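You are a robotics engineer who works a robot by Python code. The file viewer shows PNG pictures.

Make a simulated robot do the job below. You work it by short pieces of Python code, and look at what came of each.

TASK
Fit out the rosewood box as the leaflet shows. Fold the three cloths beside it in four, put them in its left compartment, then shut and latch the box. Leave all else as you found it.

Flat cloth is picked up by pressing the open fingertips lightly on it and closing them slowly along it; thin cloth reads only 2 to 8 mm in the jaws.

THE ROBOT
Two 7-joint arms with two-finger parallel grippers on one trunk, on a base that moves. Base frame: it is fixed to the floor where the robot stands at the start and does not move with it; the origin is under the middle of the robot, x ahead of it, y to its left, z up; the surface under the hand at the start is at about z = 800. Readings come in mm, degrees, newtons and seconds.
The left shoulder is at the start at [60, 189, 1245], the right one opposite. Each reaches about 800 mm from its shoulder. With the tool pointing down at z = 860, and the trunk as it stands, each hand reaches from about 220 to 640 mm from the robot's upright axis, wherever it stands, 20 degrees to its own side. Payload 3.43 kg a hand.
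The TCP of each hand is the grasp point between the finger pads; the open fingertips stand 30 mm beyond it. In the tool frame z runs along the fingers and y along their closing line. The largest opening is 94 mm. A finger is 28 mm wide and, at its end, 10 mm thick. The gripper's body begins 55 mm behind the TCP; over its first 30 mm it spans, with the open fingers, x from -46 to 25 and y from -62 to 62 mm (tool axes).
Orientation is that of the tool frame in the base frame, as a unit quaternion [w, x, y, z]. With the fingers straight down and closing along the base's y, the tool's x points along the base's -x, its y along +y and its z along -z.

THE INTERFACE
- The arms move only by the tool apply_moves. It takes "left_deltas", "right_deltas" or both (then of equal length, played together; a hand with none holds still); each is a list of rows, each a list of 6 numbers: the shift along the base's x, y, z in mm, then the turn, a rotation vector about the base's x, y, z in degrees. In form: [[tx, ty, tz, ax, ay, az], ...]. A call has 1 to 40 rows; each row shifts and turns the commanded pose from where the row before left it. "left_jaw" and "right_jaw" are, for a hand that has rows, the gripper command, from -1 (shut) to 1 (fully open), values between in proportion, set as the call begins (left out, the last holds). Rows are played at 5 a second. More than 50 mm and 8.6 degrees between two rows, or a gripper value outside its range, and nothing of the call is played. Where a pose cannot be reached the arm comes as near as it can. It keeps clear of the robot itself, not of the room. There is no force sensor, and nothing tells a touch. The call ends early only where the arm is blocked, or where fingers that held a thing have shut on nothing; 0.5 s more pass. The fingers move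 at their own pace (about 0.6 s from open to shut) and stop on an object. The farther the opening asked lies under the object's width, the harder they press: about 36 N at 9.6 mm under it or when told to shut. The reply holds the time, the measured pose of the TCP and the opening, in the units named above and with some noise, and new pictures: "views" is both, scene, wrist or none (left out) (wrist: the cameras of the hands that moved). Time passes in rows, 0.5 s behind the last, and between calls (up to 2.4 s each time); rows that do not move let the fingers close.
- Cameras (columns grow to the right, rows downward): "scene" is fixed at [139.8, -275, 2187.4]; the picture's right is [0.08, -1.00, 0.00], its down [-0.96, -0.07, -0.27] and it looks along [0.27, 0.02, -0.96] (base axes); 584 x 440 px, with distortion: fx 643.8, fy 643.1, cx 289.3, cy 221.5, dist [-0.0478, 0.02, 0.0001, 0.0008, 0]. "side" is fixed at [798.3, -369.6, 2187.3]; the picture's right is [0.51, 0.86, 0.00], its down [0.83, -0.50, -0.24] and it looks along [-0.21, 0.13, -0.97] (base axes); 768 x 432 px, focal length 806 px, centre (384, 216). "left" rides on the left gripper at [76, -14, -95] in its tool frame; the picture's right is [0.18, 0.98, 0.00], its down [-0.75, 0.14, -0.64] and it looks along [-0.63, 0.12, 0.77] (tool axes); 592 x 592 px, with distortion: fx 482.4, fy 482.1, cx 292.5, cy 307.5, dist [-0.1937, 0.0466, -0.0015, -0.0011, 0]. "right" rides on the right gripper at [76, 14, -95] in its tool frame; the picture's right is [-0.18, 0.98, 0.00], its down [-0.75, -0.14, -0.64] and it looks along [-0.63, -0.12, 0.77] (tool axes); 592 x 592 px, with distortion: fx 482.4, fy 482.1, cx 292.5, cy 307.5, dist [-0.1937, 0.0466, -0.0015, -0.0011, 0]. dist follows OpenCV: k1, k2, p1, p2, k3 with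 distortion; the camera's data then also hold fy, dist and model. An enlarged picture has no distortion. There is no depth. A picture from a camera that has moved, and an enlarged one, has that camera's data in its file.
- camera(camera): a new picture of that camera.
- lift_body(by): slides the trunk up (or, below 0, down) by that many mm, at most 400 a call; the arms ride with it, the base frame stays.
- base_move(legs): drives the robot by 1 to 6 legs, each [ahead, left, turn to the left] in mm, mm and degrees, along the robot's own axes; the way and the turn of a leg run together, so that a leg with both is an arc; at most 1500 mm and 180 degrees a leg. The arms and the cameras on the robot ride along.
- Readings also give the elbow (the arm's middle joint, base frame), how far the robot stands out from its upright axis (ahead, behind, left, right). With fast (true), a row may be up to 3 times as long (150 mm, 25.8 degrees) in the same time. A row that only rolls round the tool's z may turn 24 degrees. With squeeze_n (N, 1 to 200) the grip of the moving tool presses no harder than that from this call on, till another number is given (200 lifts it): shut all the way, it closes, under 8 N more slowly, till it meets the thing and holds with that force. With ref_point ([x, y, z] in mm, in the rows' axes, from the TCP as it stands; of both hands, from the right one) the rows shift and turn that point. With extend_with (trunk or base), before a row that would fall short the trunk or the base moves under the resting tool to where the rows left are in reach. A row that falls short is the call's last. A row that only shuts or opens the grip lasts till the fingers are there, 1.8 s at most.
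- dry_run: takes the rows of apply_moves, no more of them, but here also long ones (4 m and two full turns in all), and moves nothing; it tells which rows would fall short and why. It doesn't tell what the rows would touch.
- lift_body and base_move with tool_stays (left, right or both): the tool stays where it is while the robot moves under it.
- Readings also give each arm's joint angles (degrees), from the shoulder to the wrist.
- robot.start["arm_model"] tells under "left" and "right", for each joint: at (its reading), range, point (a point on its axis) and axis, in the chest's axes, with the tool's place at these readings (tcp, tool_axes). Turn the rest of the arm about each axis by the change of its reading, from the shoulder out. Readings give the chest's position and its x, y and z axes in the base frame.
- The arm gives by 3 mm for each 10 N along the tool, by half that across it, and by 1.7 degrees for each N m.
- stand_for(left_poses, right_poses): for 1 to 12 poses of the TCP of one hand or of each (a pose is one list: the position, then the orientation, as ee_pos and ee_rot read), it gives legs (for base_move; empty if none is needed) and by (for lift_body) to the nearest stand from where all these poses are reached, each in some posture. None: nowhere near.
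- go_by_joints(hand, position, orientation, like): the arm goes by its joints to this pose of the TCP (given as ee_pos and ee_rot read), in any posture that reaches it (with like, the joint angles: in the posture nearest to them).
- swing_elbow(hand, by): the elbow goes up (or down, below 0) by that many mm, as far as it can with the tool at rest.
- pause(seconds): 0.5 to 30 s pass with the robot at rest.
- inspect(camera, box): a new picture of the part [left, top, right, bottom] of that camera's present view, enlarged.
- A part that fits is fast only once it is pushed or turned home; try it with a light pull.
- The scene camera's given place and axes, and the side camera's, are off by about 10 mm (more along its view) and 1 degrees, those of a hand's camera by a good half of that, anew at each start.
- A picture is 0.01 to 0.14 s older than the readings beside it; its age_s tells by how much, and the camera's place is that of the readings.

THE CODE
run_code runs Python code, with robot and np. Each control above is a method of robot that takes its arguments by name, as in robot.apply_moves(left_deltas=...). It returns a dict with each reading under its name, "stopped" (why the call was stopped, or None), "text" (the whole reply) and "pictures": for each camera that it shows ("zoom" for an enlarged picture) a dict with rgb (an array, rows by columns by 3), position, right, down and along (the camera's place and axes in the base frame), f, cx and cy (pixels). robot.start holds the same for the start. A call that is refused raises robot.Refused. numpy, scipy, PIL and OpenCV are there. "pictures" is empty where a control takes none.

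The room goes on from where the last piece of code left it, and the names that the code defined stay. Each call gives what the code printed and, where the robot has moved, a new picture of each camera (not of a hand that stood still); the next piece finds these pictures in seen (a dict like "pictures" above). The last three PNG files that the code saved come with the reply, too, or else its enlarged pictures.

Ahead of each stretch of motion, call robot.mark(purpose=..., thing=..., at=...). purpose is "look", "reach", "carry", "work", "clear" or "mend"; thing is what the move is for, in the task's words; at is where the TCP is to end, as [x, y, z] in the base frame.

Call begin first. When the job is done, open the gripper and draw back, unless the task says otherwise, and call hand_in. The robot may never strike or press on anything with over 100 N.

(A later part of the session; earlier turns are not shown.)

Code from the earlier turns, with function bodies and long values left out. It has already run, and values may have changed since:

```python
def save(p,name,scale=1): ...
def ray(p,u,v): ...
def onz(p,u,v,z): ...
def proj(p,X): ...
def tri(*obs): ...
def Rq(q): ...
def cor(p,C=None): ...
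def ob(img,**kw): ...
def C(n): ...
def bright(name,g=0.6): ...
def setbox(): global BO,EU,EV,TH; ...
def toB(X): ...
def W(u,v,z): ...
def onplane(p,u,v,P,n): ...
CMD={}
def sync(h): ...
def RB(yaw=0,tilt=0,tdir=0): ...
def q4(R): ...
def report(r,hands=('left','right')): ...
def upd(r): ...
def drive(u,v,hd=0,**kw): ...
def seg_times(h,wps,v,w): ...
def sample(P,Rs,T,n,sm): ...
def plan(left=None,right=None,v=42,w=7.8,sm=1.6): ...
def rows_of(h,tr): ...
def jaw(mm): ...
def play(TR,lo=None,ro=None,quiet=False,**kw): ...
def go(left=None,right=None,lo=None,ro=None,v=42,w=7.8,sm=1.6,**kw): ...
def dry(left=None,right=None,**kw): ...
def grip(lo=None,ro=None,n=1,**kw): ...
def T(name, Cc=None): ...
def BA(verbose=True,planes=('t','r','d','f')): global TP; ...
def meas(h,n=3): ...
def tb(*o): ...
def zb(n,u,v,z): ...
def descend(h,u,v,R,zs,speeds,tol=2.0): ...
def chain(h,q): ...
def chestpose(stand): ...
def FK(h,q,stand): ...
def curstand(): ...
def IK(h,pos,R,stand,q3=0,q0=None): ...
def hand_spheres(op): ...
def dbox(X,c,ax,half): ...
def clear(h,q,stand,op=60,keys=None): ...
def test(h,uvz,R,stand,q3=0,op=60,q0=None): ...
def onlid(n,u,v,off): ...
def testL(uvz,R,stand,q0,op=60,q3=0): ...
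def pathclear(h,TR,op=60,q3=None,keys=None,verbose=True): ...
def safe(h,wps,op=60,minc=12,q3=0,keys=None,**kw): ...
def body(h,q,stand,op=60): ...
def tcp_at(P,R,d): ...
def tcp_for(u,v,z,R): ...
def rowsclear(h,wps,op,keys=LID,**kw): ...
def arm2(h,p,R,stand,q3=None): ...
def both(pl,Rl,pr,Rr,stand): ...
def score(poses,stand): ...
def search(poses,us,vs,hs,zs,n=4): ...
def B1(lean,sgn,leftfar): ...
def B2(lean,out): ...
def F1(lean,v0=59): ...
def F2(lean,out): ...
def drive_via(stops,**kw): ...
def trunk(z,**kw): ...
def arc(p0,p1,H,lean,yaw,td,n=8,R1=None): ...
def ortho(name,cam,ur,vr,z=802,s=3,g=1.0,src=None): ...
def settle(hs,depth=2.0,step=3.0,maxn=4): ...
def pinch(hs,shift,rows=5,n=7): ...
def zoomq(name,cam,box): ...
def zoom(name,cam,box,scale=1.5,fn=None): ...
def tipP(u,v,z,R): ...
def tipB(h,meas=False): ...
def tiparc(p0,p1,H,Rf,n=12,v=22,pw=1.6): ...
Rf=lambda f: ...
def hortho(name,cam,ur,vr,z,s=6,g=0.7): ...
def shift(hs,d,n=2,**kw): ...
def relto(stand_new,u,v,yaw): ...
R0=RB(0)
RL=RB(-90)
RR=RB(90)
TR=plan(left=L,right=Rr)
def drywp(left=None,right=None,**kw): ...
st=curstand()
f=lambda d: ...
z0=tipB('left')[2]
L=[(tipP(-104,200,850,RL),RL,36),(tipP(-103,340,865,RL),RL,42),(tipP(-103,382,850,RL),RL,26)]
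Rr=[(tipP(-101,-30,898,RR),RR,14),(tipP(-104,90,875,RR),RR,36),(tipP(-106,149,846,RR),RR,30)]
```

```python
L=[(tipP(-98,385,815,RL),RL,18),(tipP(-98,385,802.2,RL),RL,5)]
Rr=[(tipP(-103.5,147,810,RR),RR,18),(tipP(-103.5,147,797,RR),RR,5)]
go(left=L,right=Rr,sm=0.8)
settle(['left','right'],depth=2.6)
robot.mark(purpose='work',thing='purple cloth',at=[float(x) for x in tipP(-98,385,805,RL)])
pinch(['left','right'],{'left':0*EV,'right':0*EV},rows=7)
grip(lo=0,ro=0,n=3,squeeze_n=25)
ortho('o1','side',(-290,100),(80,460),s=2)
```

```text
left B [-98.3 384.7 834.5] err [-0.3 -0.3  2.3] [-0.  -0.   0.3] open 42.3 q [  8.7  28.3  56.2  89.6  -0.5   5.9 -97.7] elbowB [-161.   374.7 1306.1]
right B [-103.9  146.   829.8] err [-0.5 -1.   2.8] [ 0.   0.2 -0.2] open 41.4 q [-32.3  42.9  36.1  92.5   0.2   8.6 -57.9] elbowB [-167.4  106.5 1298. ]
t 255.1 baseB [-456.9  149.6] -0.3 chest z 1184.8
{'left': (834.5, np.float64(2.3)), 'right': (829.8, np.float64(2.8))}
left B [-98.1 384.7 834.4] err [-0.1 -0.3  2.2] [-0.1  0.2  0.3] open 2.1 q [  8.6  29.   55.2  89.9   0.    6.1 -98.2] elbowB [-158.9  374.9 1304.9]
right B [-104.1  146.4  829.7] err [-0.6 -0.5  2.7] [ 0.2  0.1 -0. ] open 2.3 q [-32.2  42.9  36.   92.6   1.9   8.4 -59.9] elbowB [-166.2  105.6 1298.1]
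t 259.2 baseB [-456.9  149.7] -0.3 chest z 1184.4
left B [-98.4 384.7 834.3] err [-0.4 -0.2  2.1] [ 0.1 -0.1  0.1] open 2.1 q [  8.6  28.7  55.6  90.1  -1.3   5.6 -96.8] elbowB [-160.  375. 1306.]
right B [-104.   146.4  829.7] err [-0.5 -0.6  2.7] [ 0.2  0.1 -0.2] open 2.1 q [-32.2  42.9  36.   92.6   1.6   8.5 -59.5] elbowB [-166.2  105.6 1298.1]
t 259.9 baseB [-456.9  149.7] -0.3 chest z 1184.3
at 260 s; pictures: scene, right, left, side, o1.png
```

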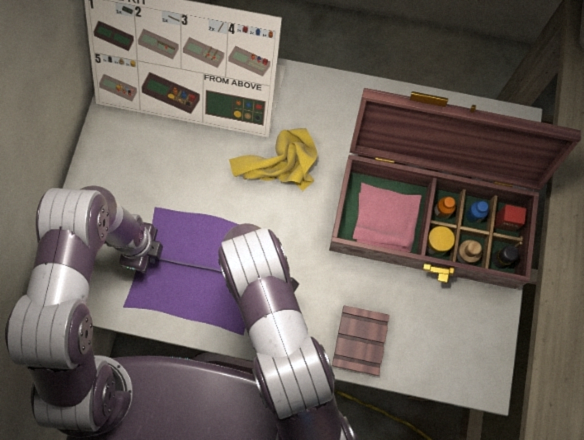

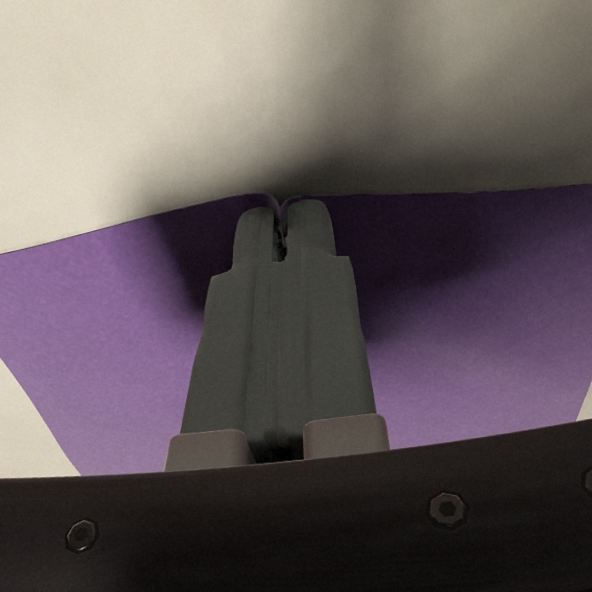

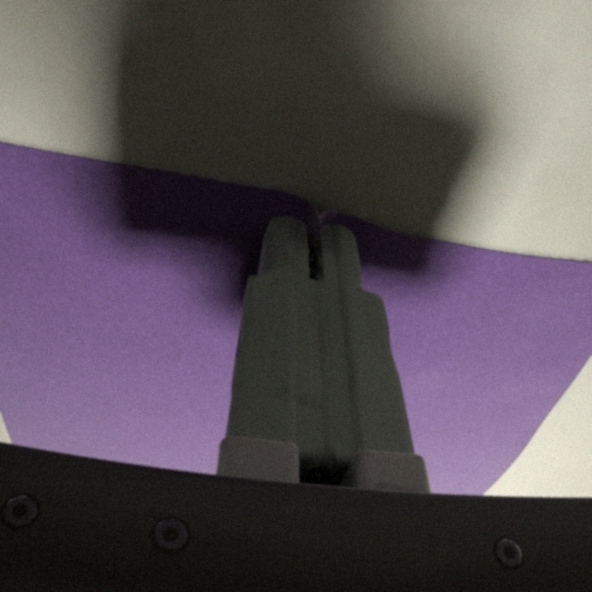

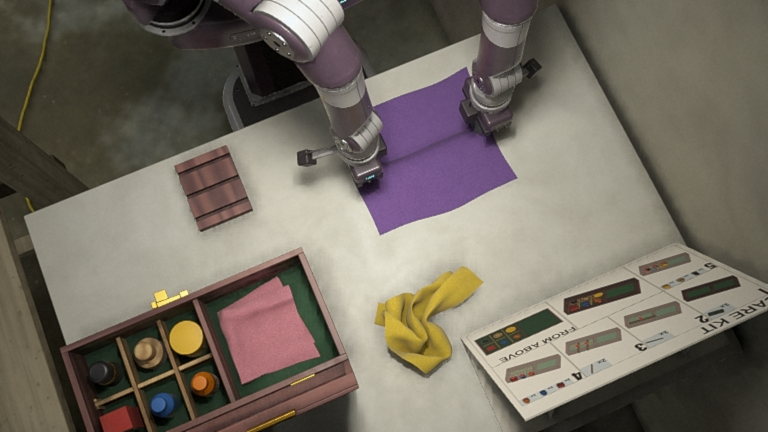

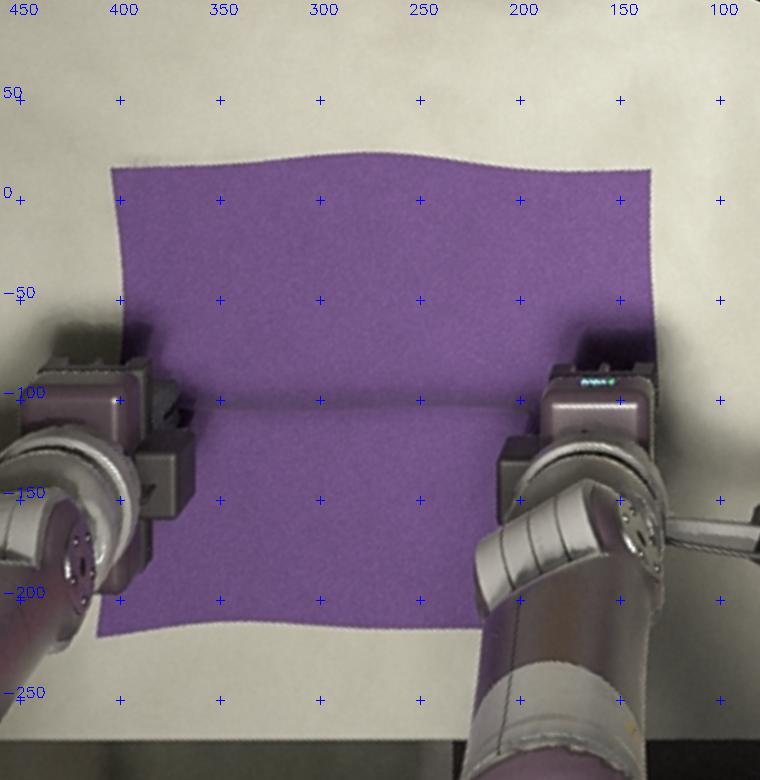

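```python
def pair(path,dl=(5.5,238,4.7)):
    Rr=[(tipP(u,v,z,RR),RR,s) for u,v,z,s in path]
    L=[(tipP(u+dl[0],v+dl[1],z+dl[2],RL),RL,s) for u,v,z,s in path]
    return L,Rr
L,Rr=pair([(-103.5,147,812,10),(-112,142,880,24),(-150,120,946,24),(-168,108,948,14)])
L2,Rr2=pair([(-130,105,925,18),(-85,105,900,22),(-10,105,851,22),(45,105,823,16)])
if drywp(left=L+L2,right=Rr+Rr2):
    robot.mark(purpose='work',thing='purple cloth',at=[float(x) for x in L2[-1][0]])
    go(left=L+L2,right=Rr+Rr2,sm=1.2)
    ortho('o1','side',(-200,130),(40,420),s=2)
    ortho('o2','scene',(-200,130),(40,420),s=2)
```

```text
every row is in reach
left B [ 49.9 342.2 857.4] err [-0.7 -0.7 -0.3] [-0.1 -0.1  0.1] open 2.1 q [  0.5  47.4  35.2  67.9   0.2  29.3 -90.3] elbowB [-116.1  341.4 1282.2]
right B [ 45.  104.7 853.1] err [-0.  -0.3  0.1] [-0.1 -0.1 -0. ] open 2.1 q [-18.1  54.6  25.7  68.6  -0.2  30.9 -71.8] elbowB [-118.6   52.5 1273.1]
t 265.3 baseB [-456.9  149.7] -0.3 chest z 1188.6
at 265 s; pictures: scene, right, left, side, o1.png, o2.png
```

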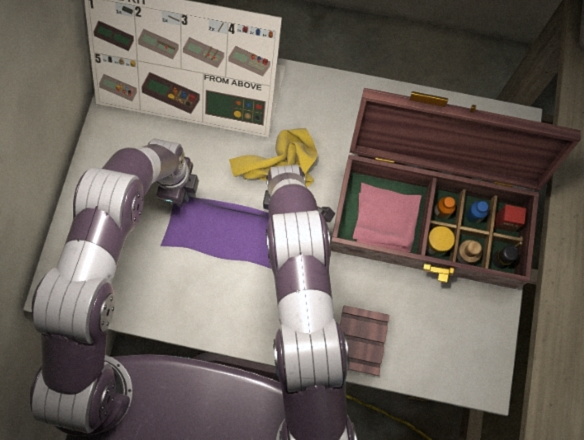

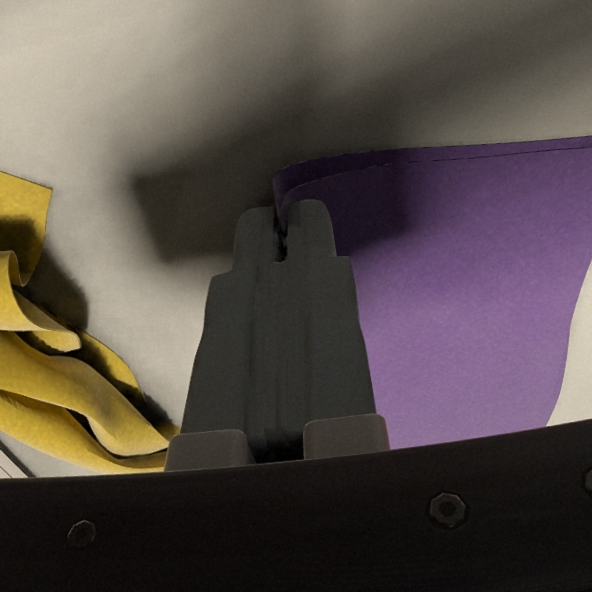

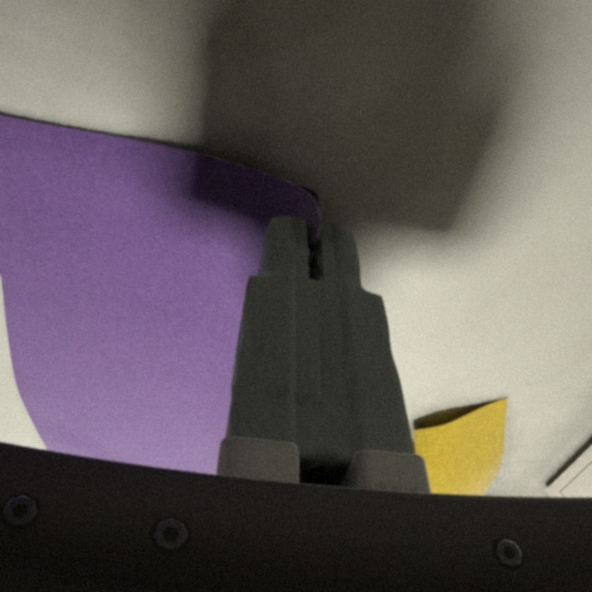

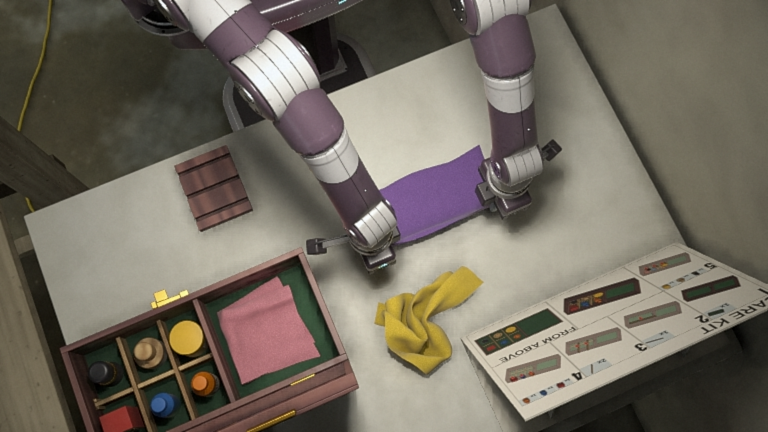

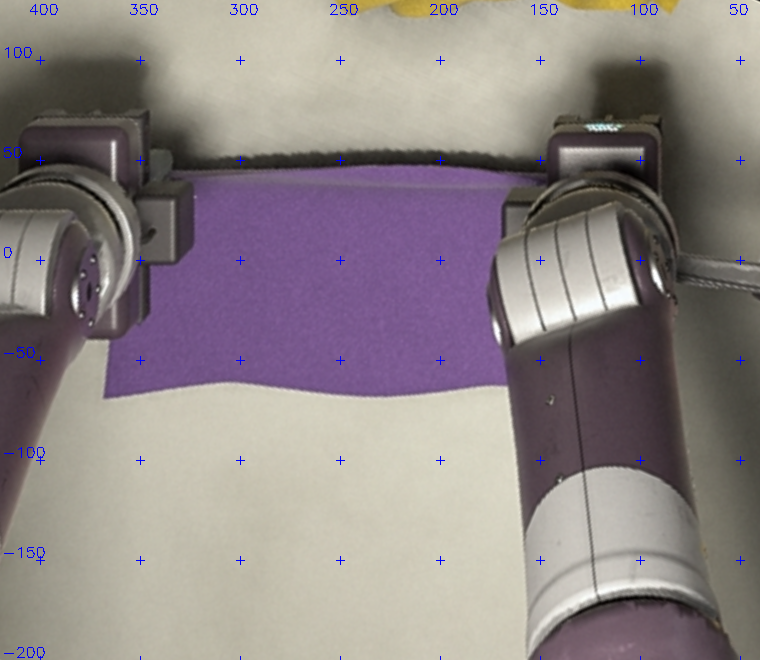

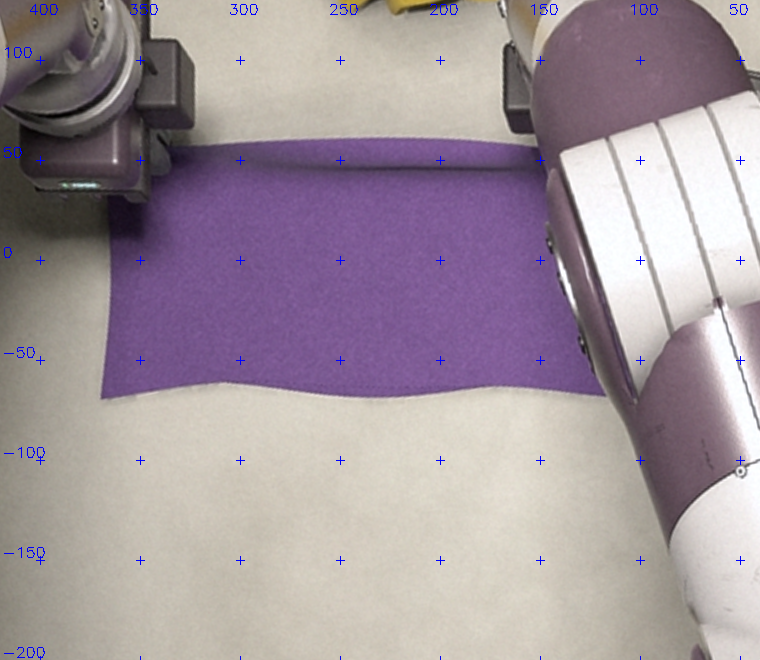

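```python
robot.mark(purpose='clear',thing='purple cloth',at=[float(x) for x in tipP(0,231,865,R0)])
L=[(tipP(51,343,830,RL),RL,1.3),(tipP(52,343,865,RL),RL,16),(tipP(0,420,915,RL),RL,30),(tipP(-20,440,925,RL),RL,12)]
Rr=[(tipP(45.5,105,825,RR),RR,1.3),(tipP(46,105,862,RR),RR,16),(tipP(20,170,885,RB(45)),RB(45),30),(tipP(0,228,870,R0),R0,30)]
if drywp(left=L,right=Rr):
    go(left=L,right=Rr,lo=44,ro=58,sm=0.9)
    ortho('o1','side',(-130,130),(40,420),s=2)
    ortho('o2','scene',(-130,130),(40,420),s=2)
    hortho('o3','right',(-130,130),(40,420),803,s=2,g=0.7)
```

```text
every row is in reach
left B [-20.6 440.2 954.5] err [-0.6  0.3 -0.5] [-0.2 -0.1  0.1] open 44.4 q [  15.2   23.4   38.8   87.8    0.6   29.8 -105.4] elbowB [-183.2  397.1 1378.1]
right B [ -0.4 227.6 900.2] err [-0.4 -0.4  0.2] [-0.1  0.1 -0.3] open 57.7 q [-34.   50.2  23.5  69.2   0.   37.1  34.1] elbowB [-160.2  120.6 1302.1]
t 270.0 baseB [-456.9  149.7] -0.3 chest z 1188.4
at 270 s; pictures: scene, right, left, side, o1.png, o2.png, o3.png
```

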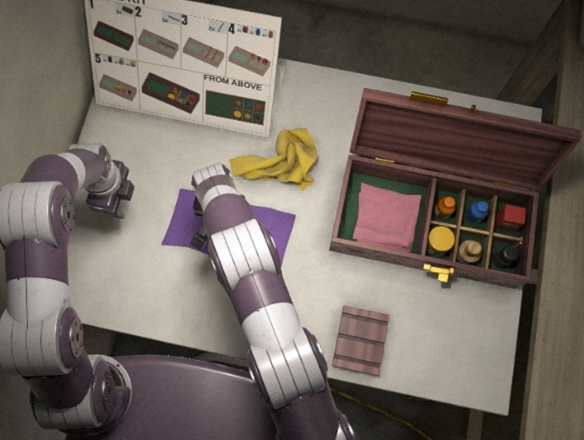

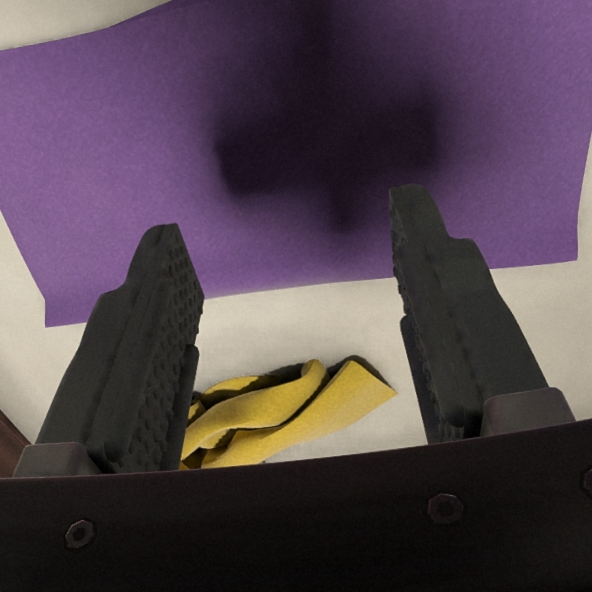

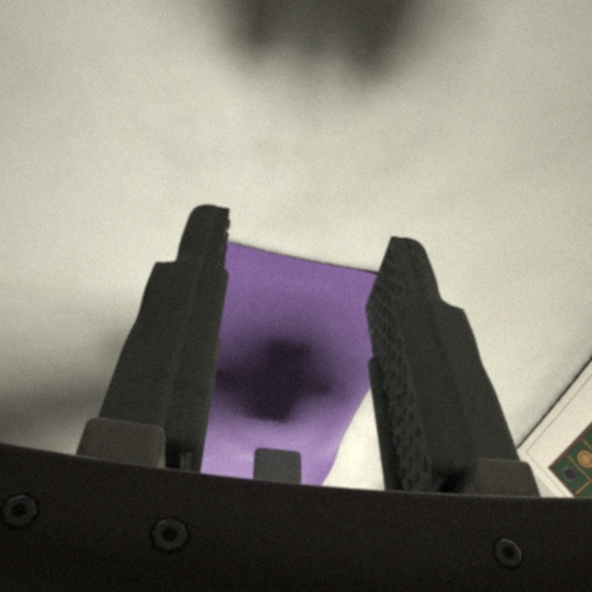

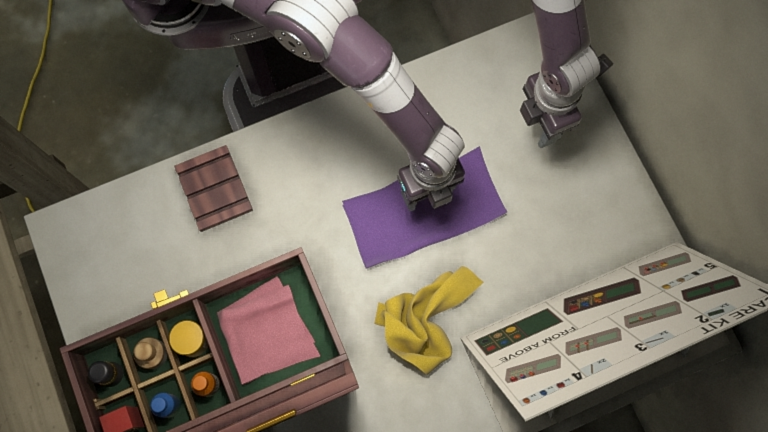

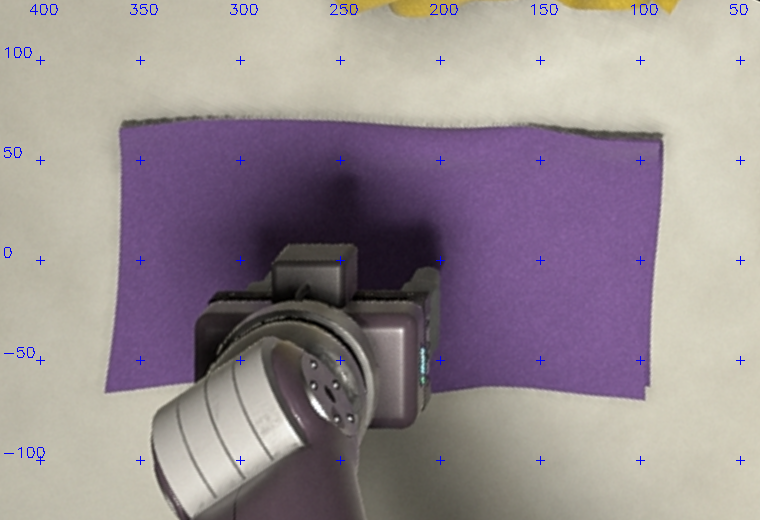

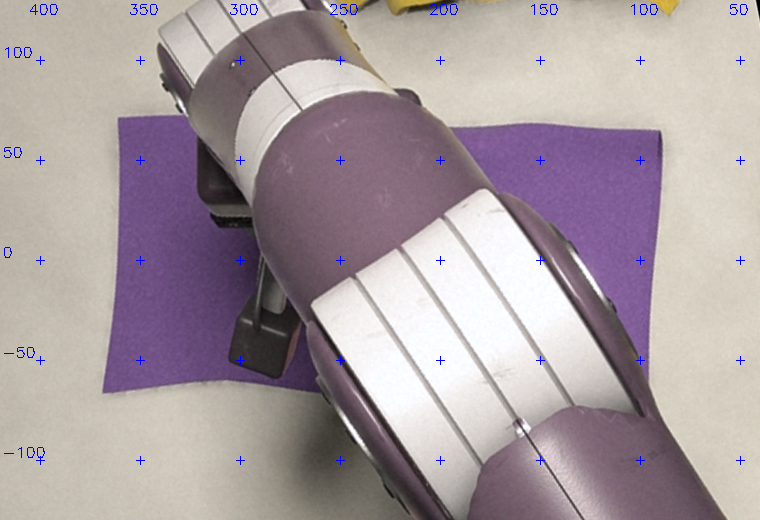

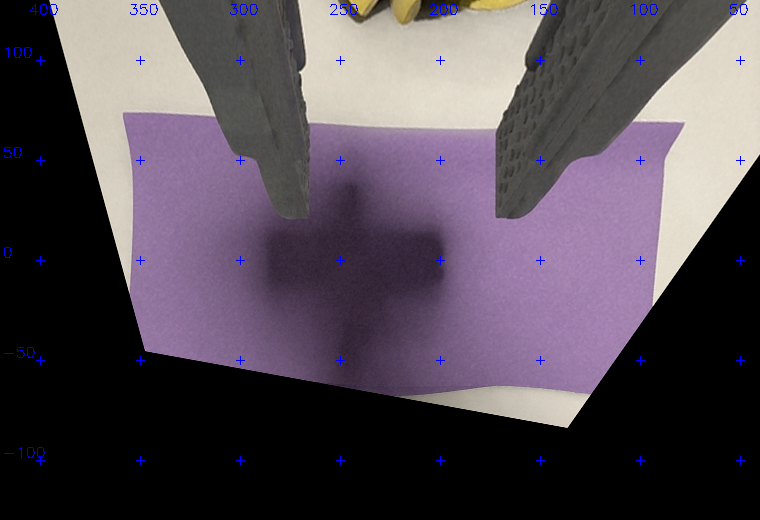

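```python
Rp=RB(-2)
robot.mark(purpose='reach',thing='purple cloth',at=[float(x) for x in tipP(0,223,801,Rp)])
go(right=[(tipP(0,223,830,Rp),Rp,26),(tipP(0,223,810,Rp),Rp,12),(tipP(0,223,798,Rp),Rp,5)],sm=0.9)
settle(['right'],depth=3.2)
robot.mark(purpose='work',thing='purple cloth',at=[float(x) for x in tipP(0,223,930,Rp)])
pinch(['right'],{'right':0*EV},rows=12)
grip(ro=0,n=3,squeeze_n=30)
ortho('o1','side',(-130,130),(40,420),s=2)
```

```text
right B [  0.1 223.3 829.5] err [0.1 0.3 1.5] [-0.1 -0.2  0.1] open 57.5 q [-33.6  60.5  24.4  63.1  -0.4  31.8  35.7] elbowB [-146.   127.7 1247.1]
t 271.6 baseB [-456.9  149.7] -0.3 chest z 1188.5
{'right': (829.4, np.float64(3.1))}
right B [  0.4 223.5 829.4] err [0.4 0.5 3.1] [-0.1 -0.2 -0.1] open 11.0 q [-33.6  60.6  24.3  62.9  -0.4  32.   36. ] elbowB [-146.1  127.7 1246. ]
t 278.2 baseB [-456.9  149.7] -0.3 chest z 1188.5
right B [  0.4 223.5 829.4] err [0.4 0.5 3.1] [-0.1 -0.2 -0.2] open 9.2 q [-33.6  60.6  24.3  62.9  -0.5  31.9  36.1] elbowB [-146.1  127.7 1246. ]
t 278.9 baseB [-456.9  149.7] -0.3 chest z 1188.5
at 279 s; pictures: scene, right, side, o1.png
```

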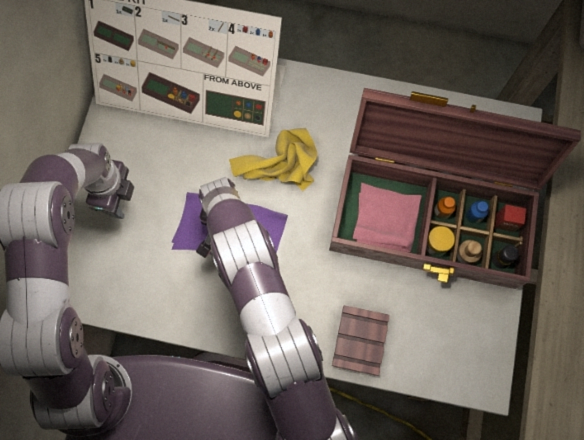

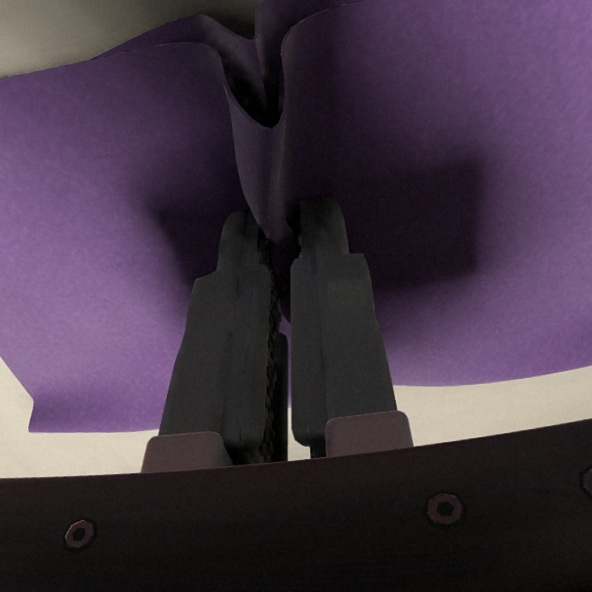

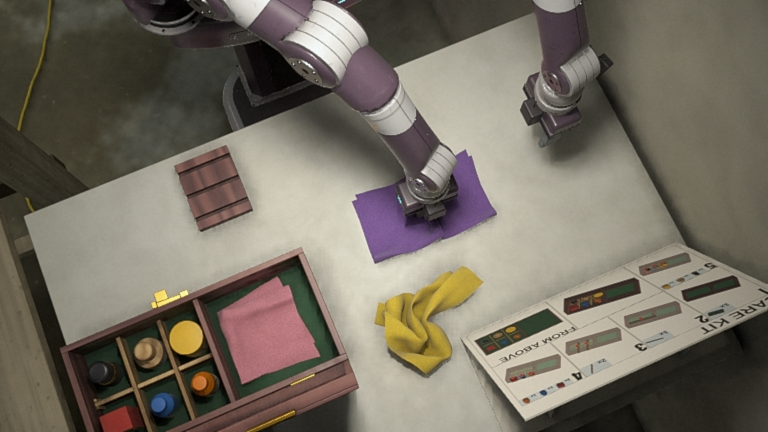

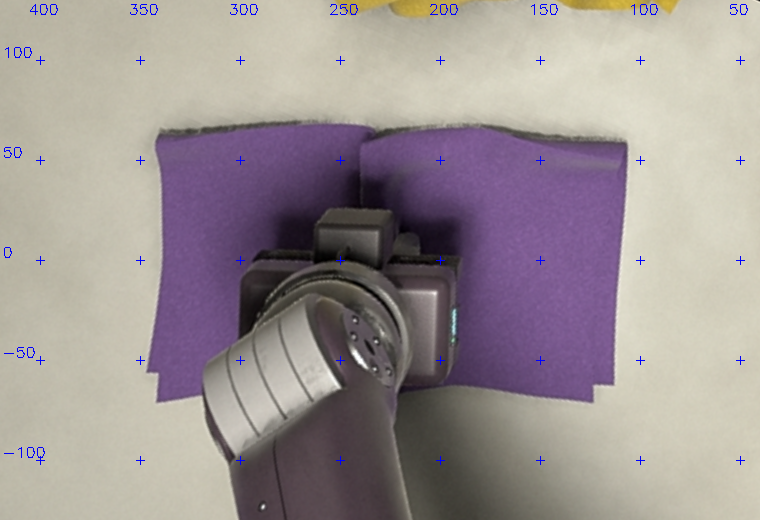

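```python
grip(ro=0,n=1,squeeze_n=30)
zoom('z1','right',[120,0,440,320],1.4); bright('z1',0.5)
```

```text
right B [  0.4 223.5 829.4] err [0.4 0.5 3.1] [-0.1 -0.2 -0.2] open 9.2 q [-33.6  60.6  24.3  62.9  -0.4  31.9  36.1] elbowB [-146.1  127.7 1246. ]
t 279.2 baseB [-456.9  149.7] -0.3 chest z 1188.5
at 279 s; pictures: scene, side, z1.png
```

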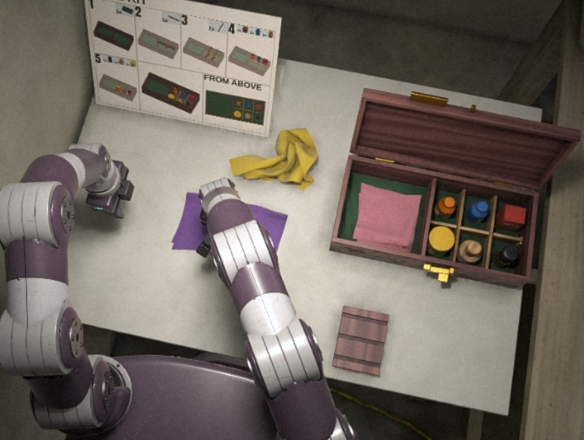

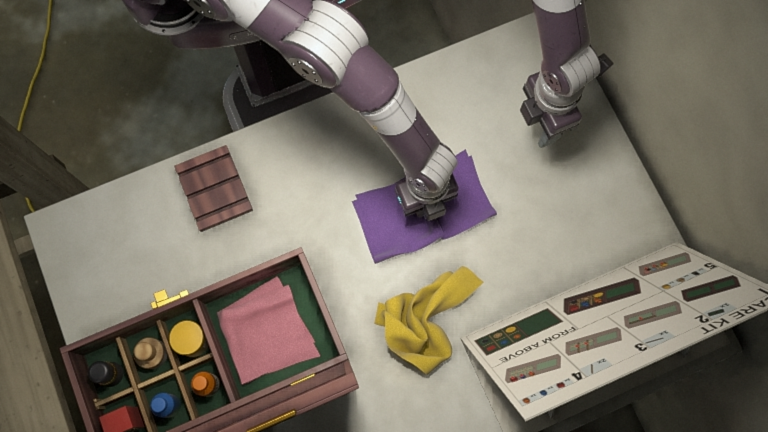

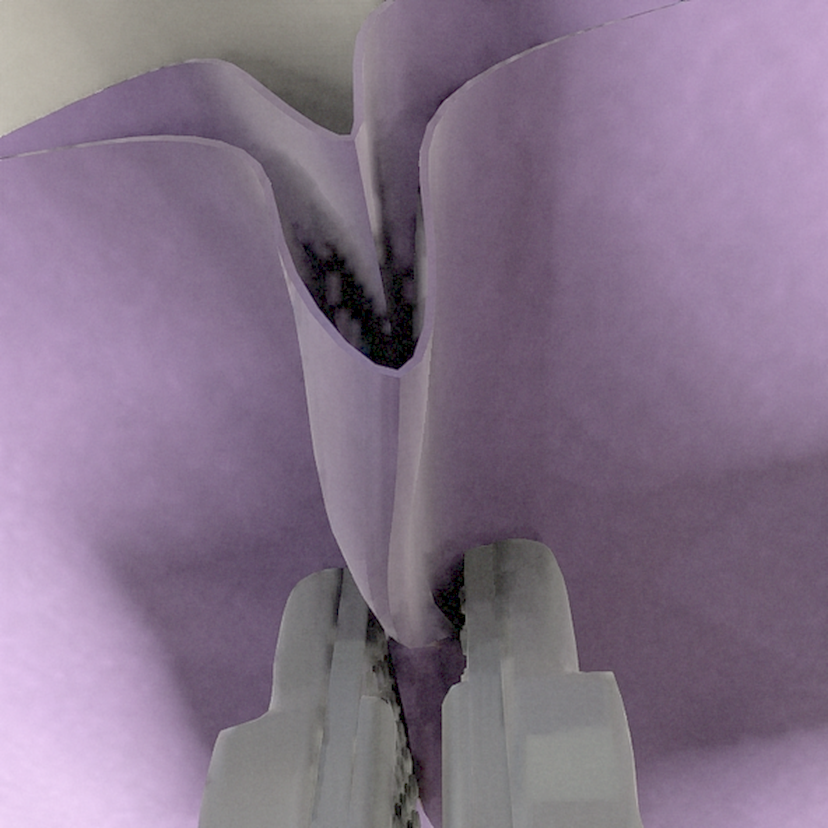

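```python
go(right=[(tipP(0,223,803.5,Rp),Rp,3)],ro=0,squeeze_n=200,sm=0.5)
zoom('z1','right',[120,0,440,320],1.4); bright('z1',0.5)
```

```text
right B [ -0.2 223.2 834. ] err [-0.2  0.2  0.5] [-0.2 -0.1 -0.2] open 9.2 q [-33.7  59.6  24.5  63.7  -0.5  32.   36.1] elbowB [-147.3  127.3 1251.2]
t 280.3 baseB [-456.9  149.7] -0.3 chest z 1188.5
at 280 s; pictures: scene, right, side, z1.png
```

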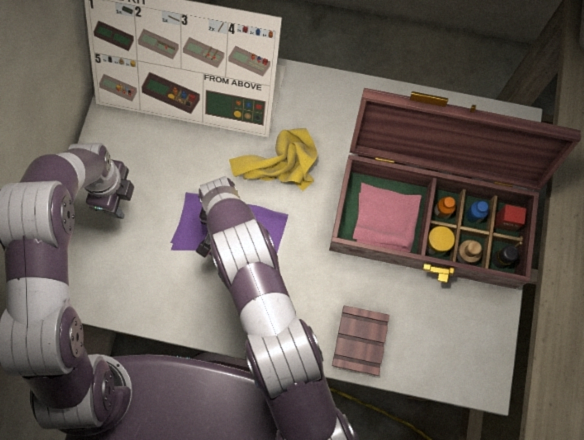

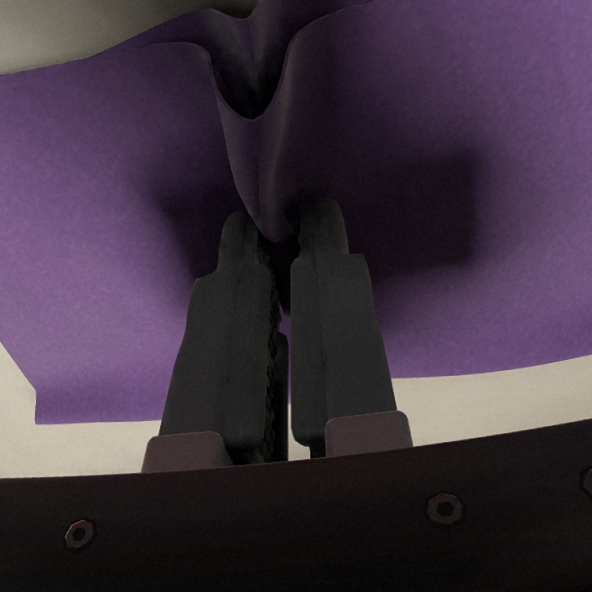

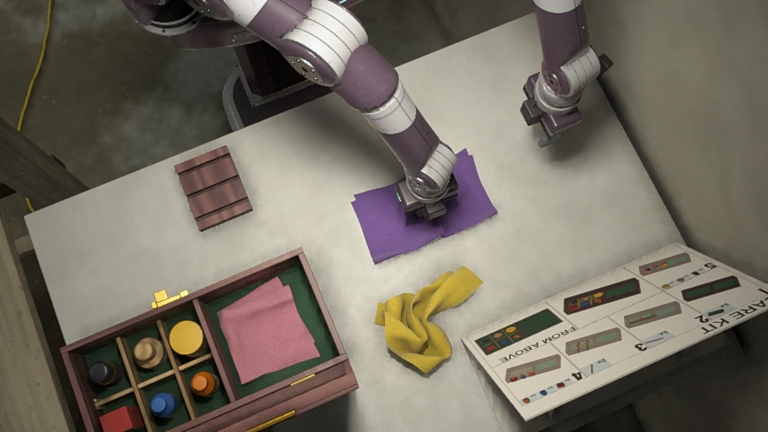

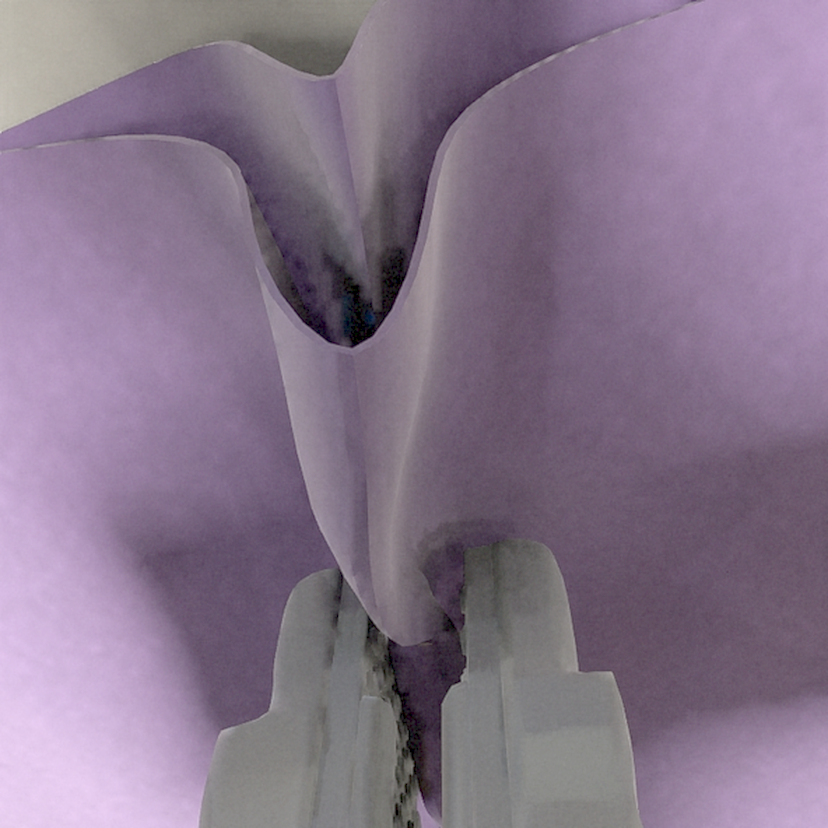

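```python
robot.mark(purpose='mend',thing='purple cloth',at=[float(x) for x in tipP(0,227,800,Rp)])
go(right=[(tipP(0,225,807,Rp),Rp,3),(tipP(0,227,806,Rp),Rp,2),(tipP(0,227,796.2,Rp),Rp,5)],ro=36,squeeze_n=30,sm=0.6)
zoom('z1','right',[120,0,440,320],1.2); bright('z1',0.5)
```

```text
right B [  0.2 226.8 829.3] err [ 0.2 -0.2  3.1] [-0.4 -0.1 -0.2] open 36.1 q [-34.   61.2  24.   62.3  -0.4  32.6  36.4] elbowB [-146.3  129.5 1244.9]
t 281.9 baseB [-456.9  149.7] -0.3 chest z 1188.5
at 282 s; pictures: scene, right, side, z1.png
```

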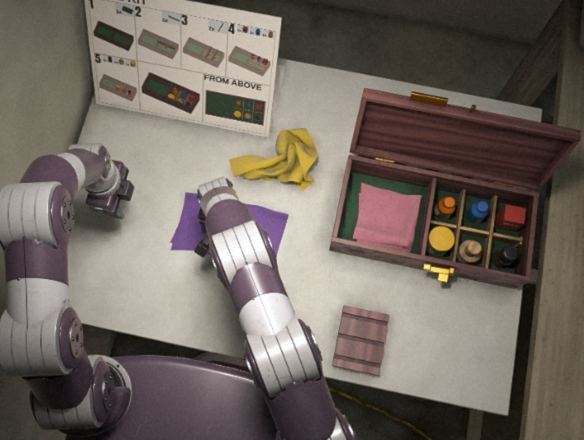

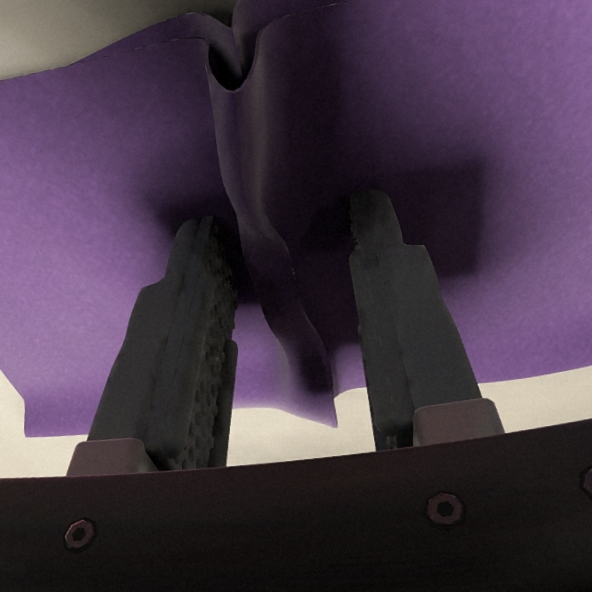

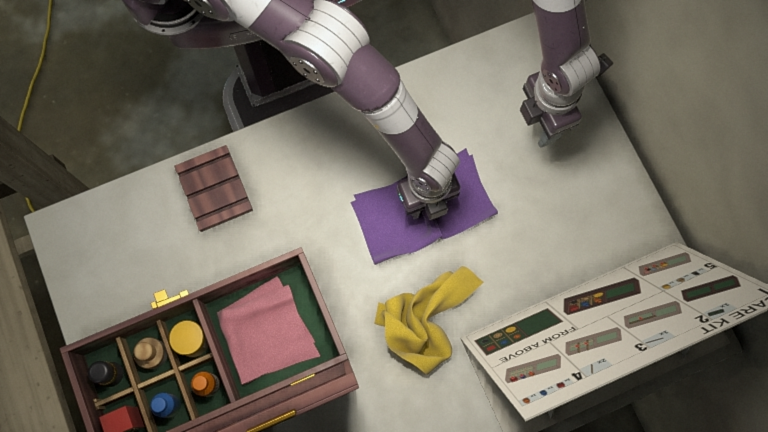

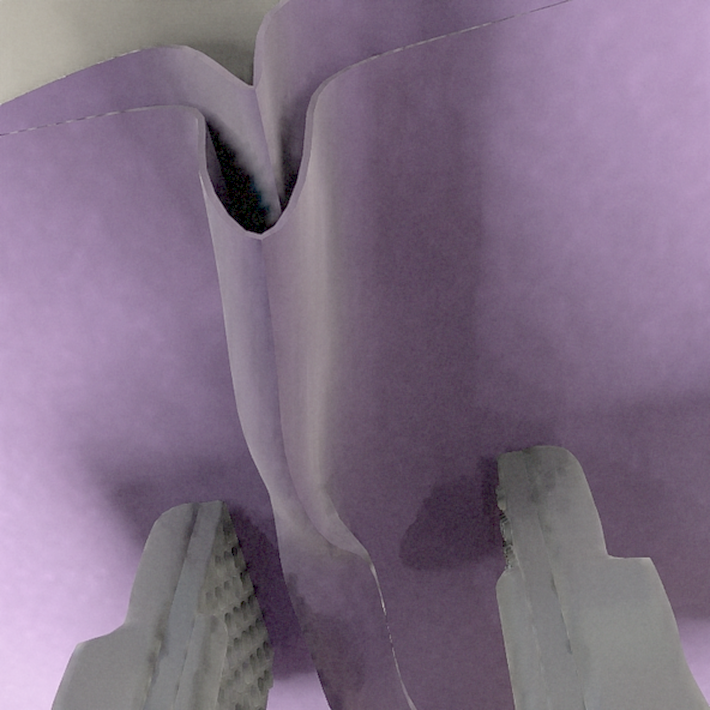

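```python
pinch(['right'],{'right':0*EV},rows=6)
grip(ro=0,n=3,squeeze_n=30)
zoom('z1','right',[120,0,440,320],1.2); bright('z1',0.5)
ortho('o1','side',(-130,130),(40,420),s=2)
```

```text
right B [  0.5 227.  829.4] err [ 0.5 -0.1  3.2] [-0.4 -0.2 -0. ] open 2.8 q [-34.   61.1  24.   62.4  -0.7  32.5  36.5] elbowB [-147.2  129.2 1244.8]
t 285.5 baseB [-456.9  149.7] -0.3 chest z 1188.4
right B [  0.7 226.9 829.4] err [ 0.7 -0.2  3.2] [-0.4 -0.1 -0.1] open 2.3 q [-34.   61.2  23.9  62.2  -0.6  32.7  36.4] elbowB [-146.3  129.6 1244. ]
t 286.2 baseB [-457.   149.6] -0.3 chest z 1188.4
at 286 s; pictures: scene, right, side, z1.png, o1.png
```

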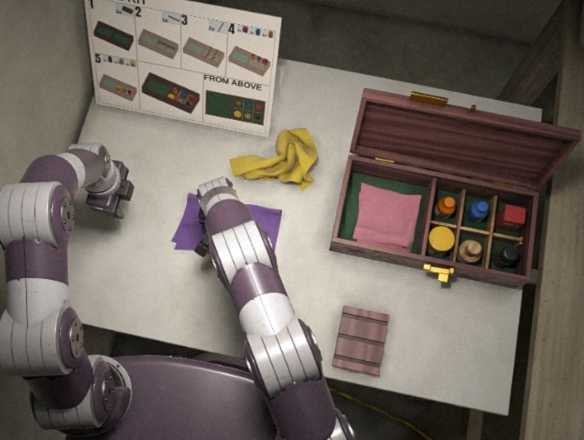

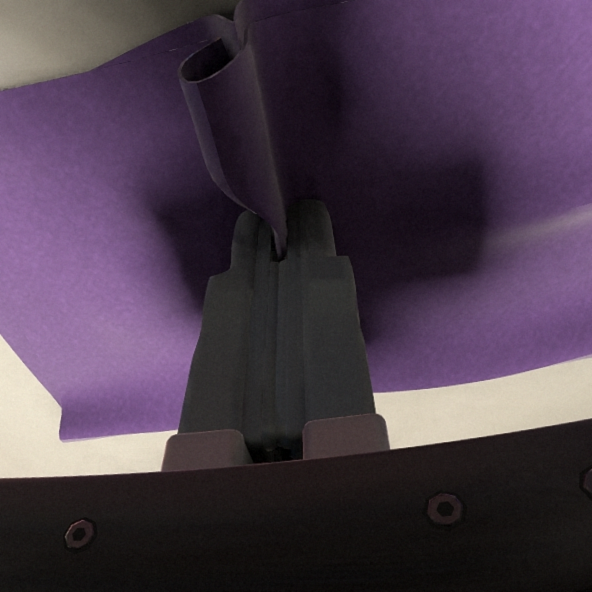

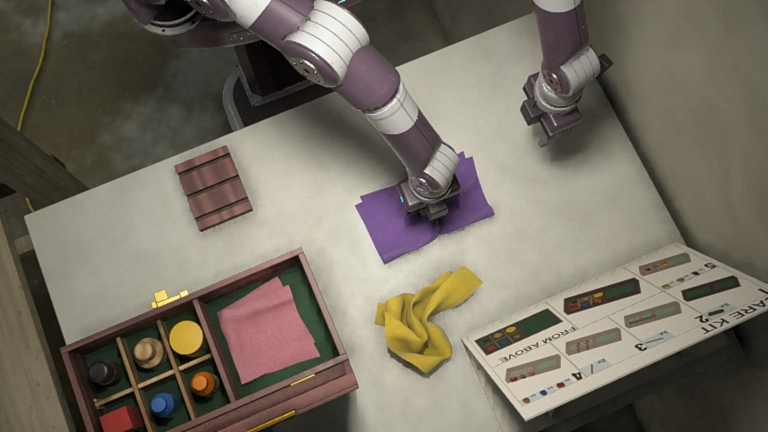

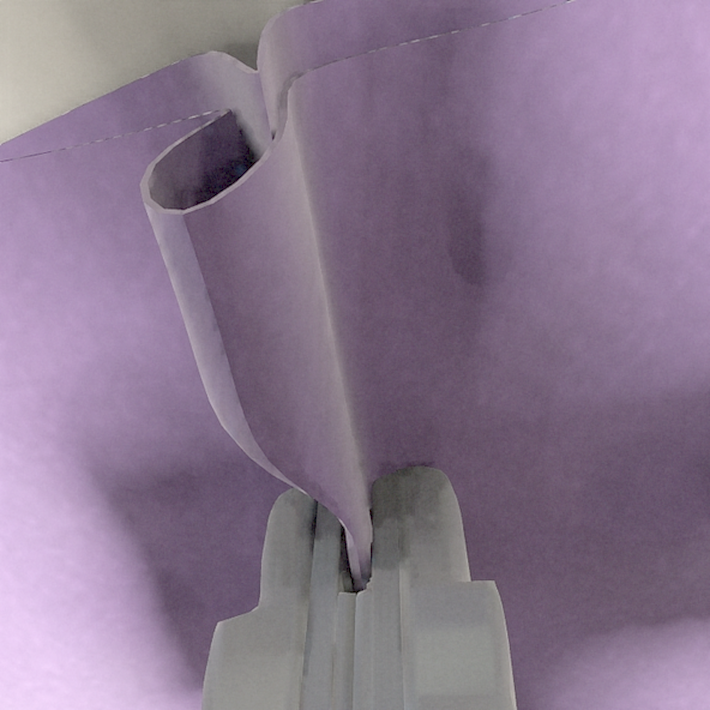

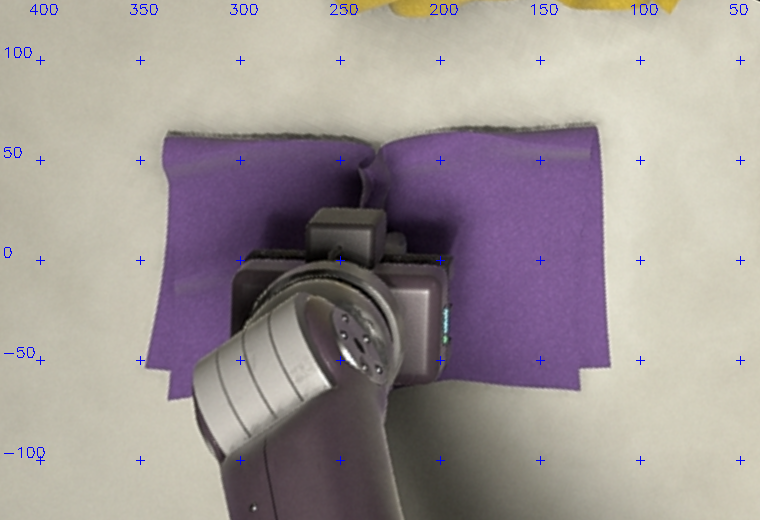

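```python
robot.mark(purpose='work',thing='purple cloth',at=[float(x) for x in tipP(0,227,930,Rp)])
go(right=[(tipP(0,227,812,Rp),Rp,7),(tipP(0,227,840,Rp),Rp,12)],sm=0.8)
zoom('z1','right',[0,0,592,480],1.2); bright('z1',0.5)
ortho('o1','side',(-130,130),(40,420),s=2)
```

```text
right B [  0.  227.5 869.8] err [ 0.1  0.5 -0.2] [-0.4 -0.1 -0.1] open 2.3 q [-34.1  54.5  24.1  66.5  -0.7  34.9  36.6] elbowB [-153.8  125.5 1278. ]
t 287.9 baseB [-456.9  149.7] -0.3 chest z 1188.4
at 288 s; pictures: scene, right, side, z1.png, o1.png
```

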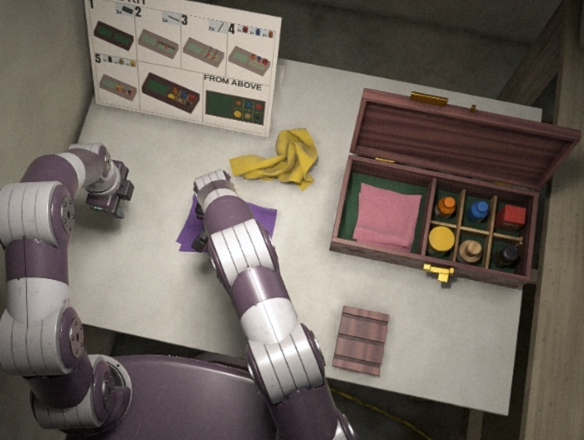

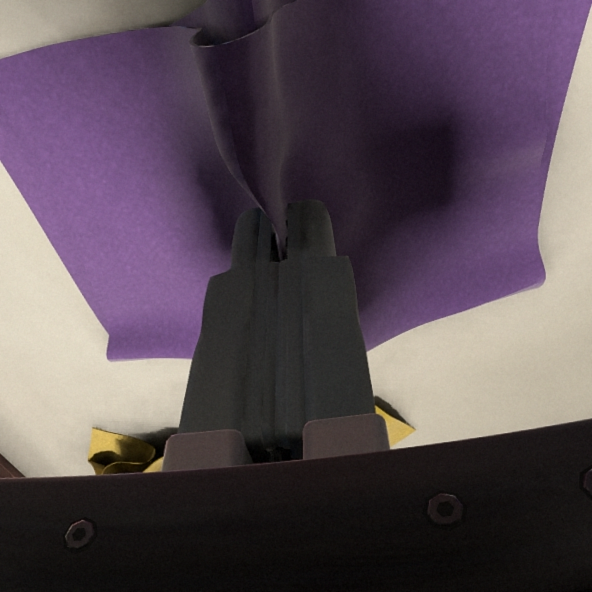

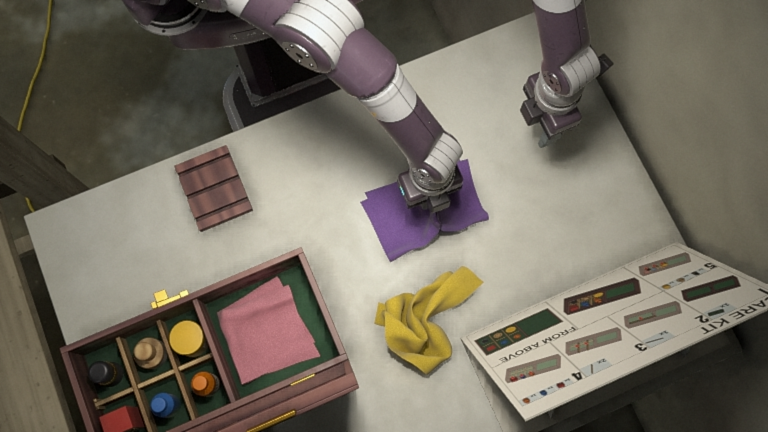

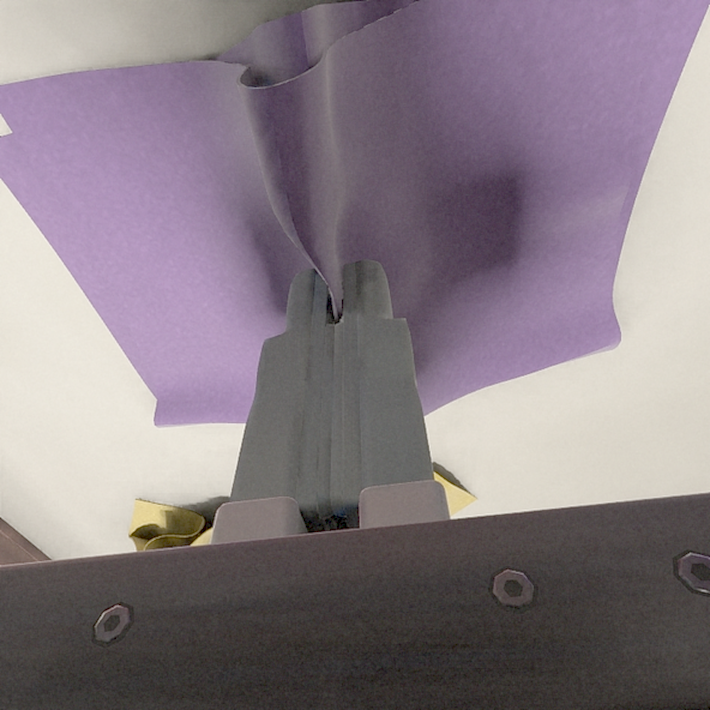

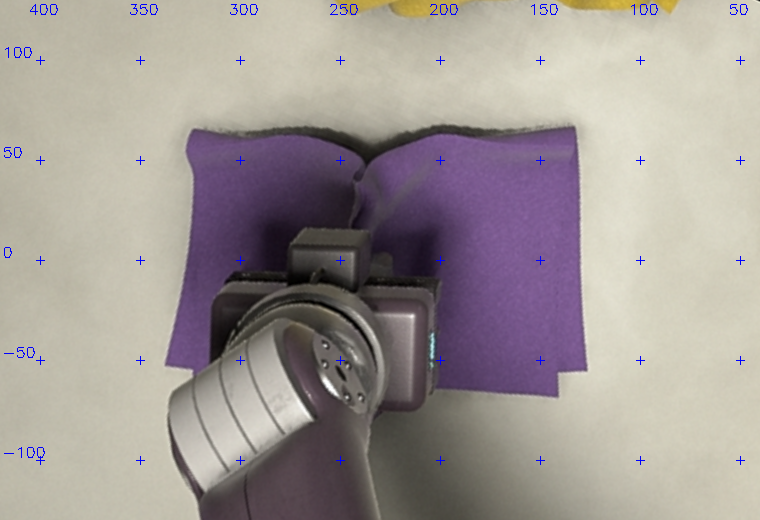

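```python
go(right=[(tipP(0,227,885,Rp),Rp,16)],sm=0.8)
zoom('z1','right',[0,0,592,480],1.2); bright('z1',0.5)
zoom('z2','side',[350,130,510,280],1.3); bright('z2',0.7)
zoom('z3','left',[150,150,450,480],1.2); bright('z3',0.6)
```

```text
right B [ -0.3 226.8 915.1] err [-0.3 -0.2  0.1] [-0.4 -0.1 -0.1] open 2.3 q [-34.1  48.   23.5  70.2  -0.6  38.2  36.5] elbowB [-164.   118.1 1312.1]
t 289.1 baseB [-456.9  149.7] -0.3 chest z 1188.4
at 289 s; pictures: scene, right, side, z1.png, z2.png, z3.png
```

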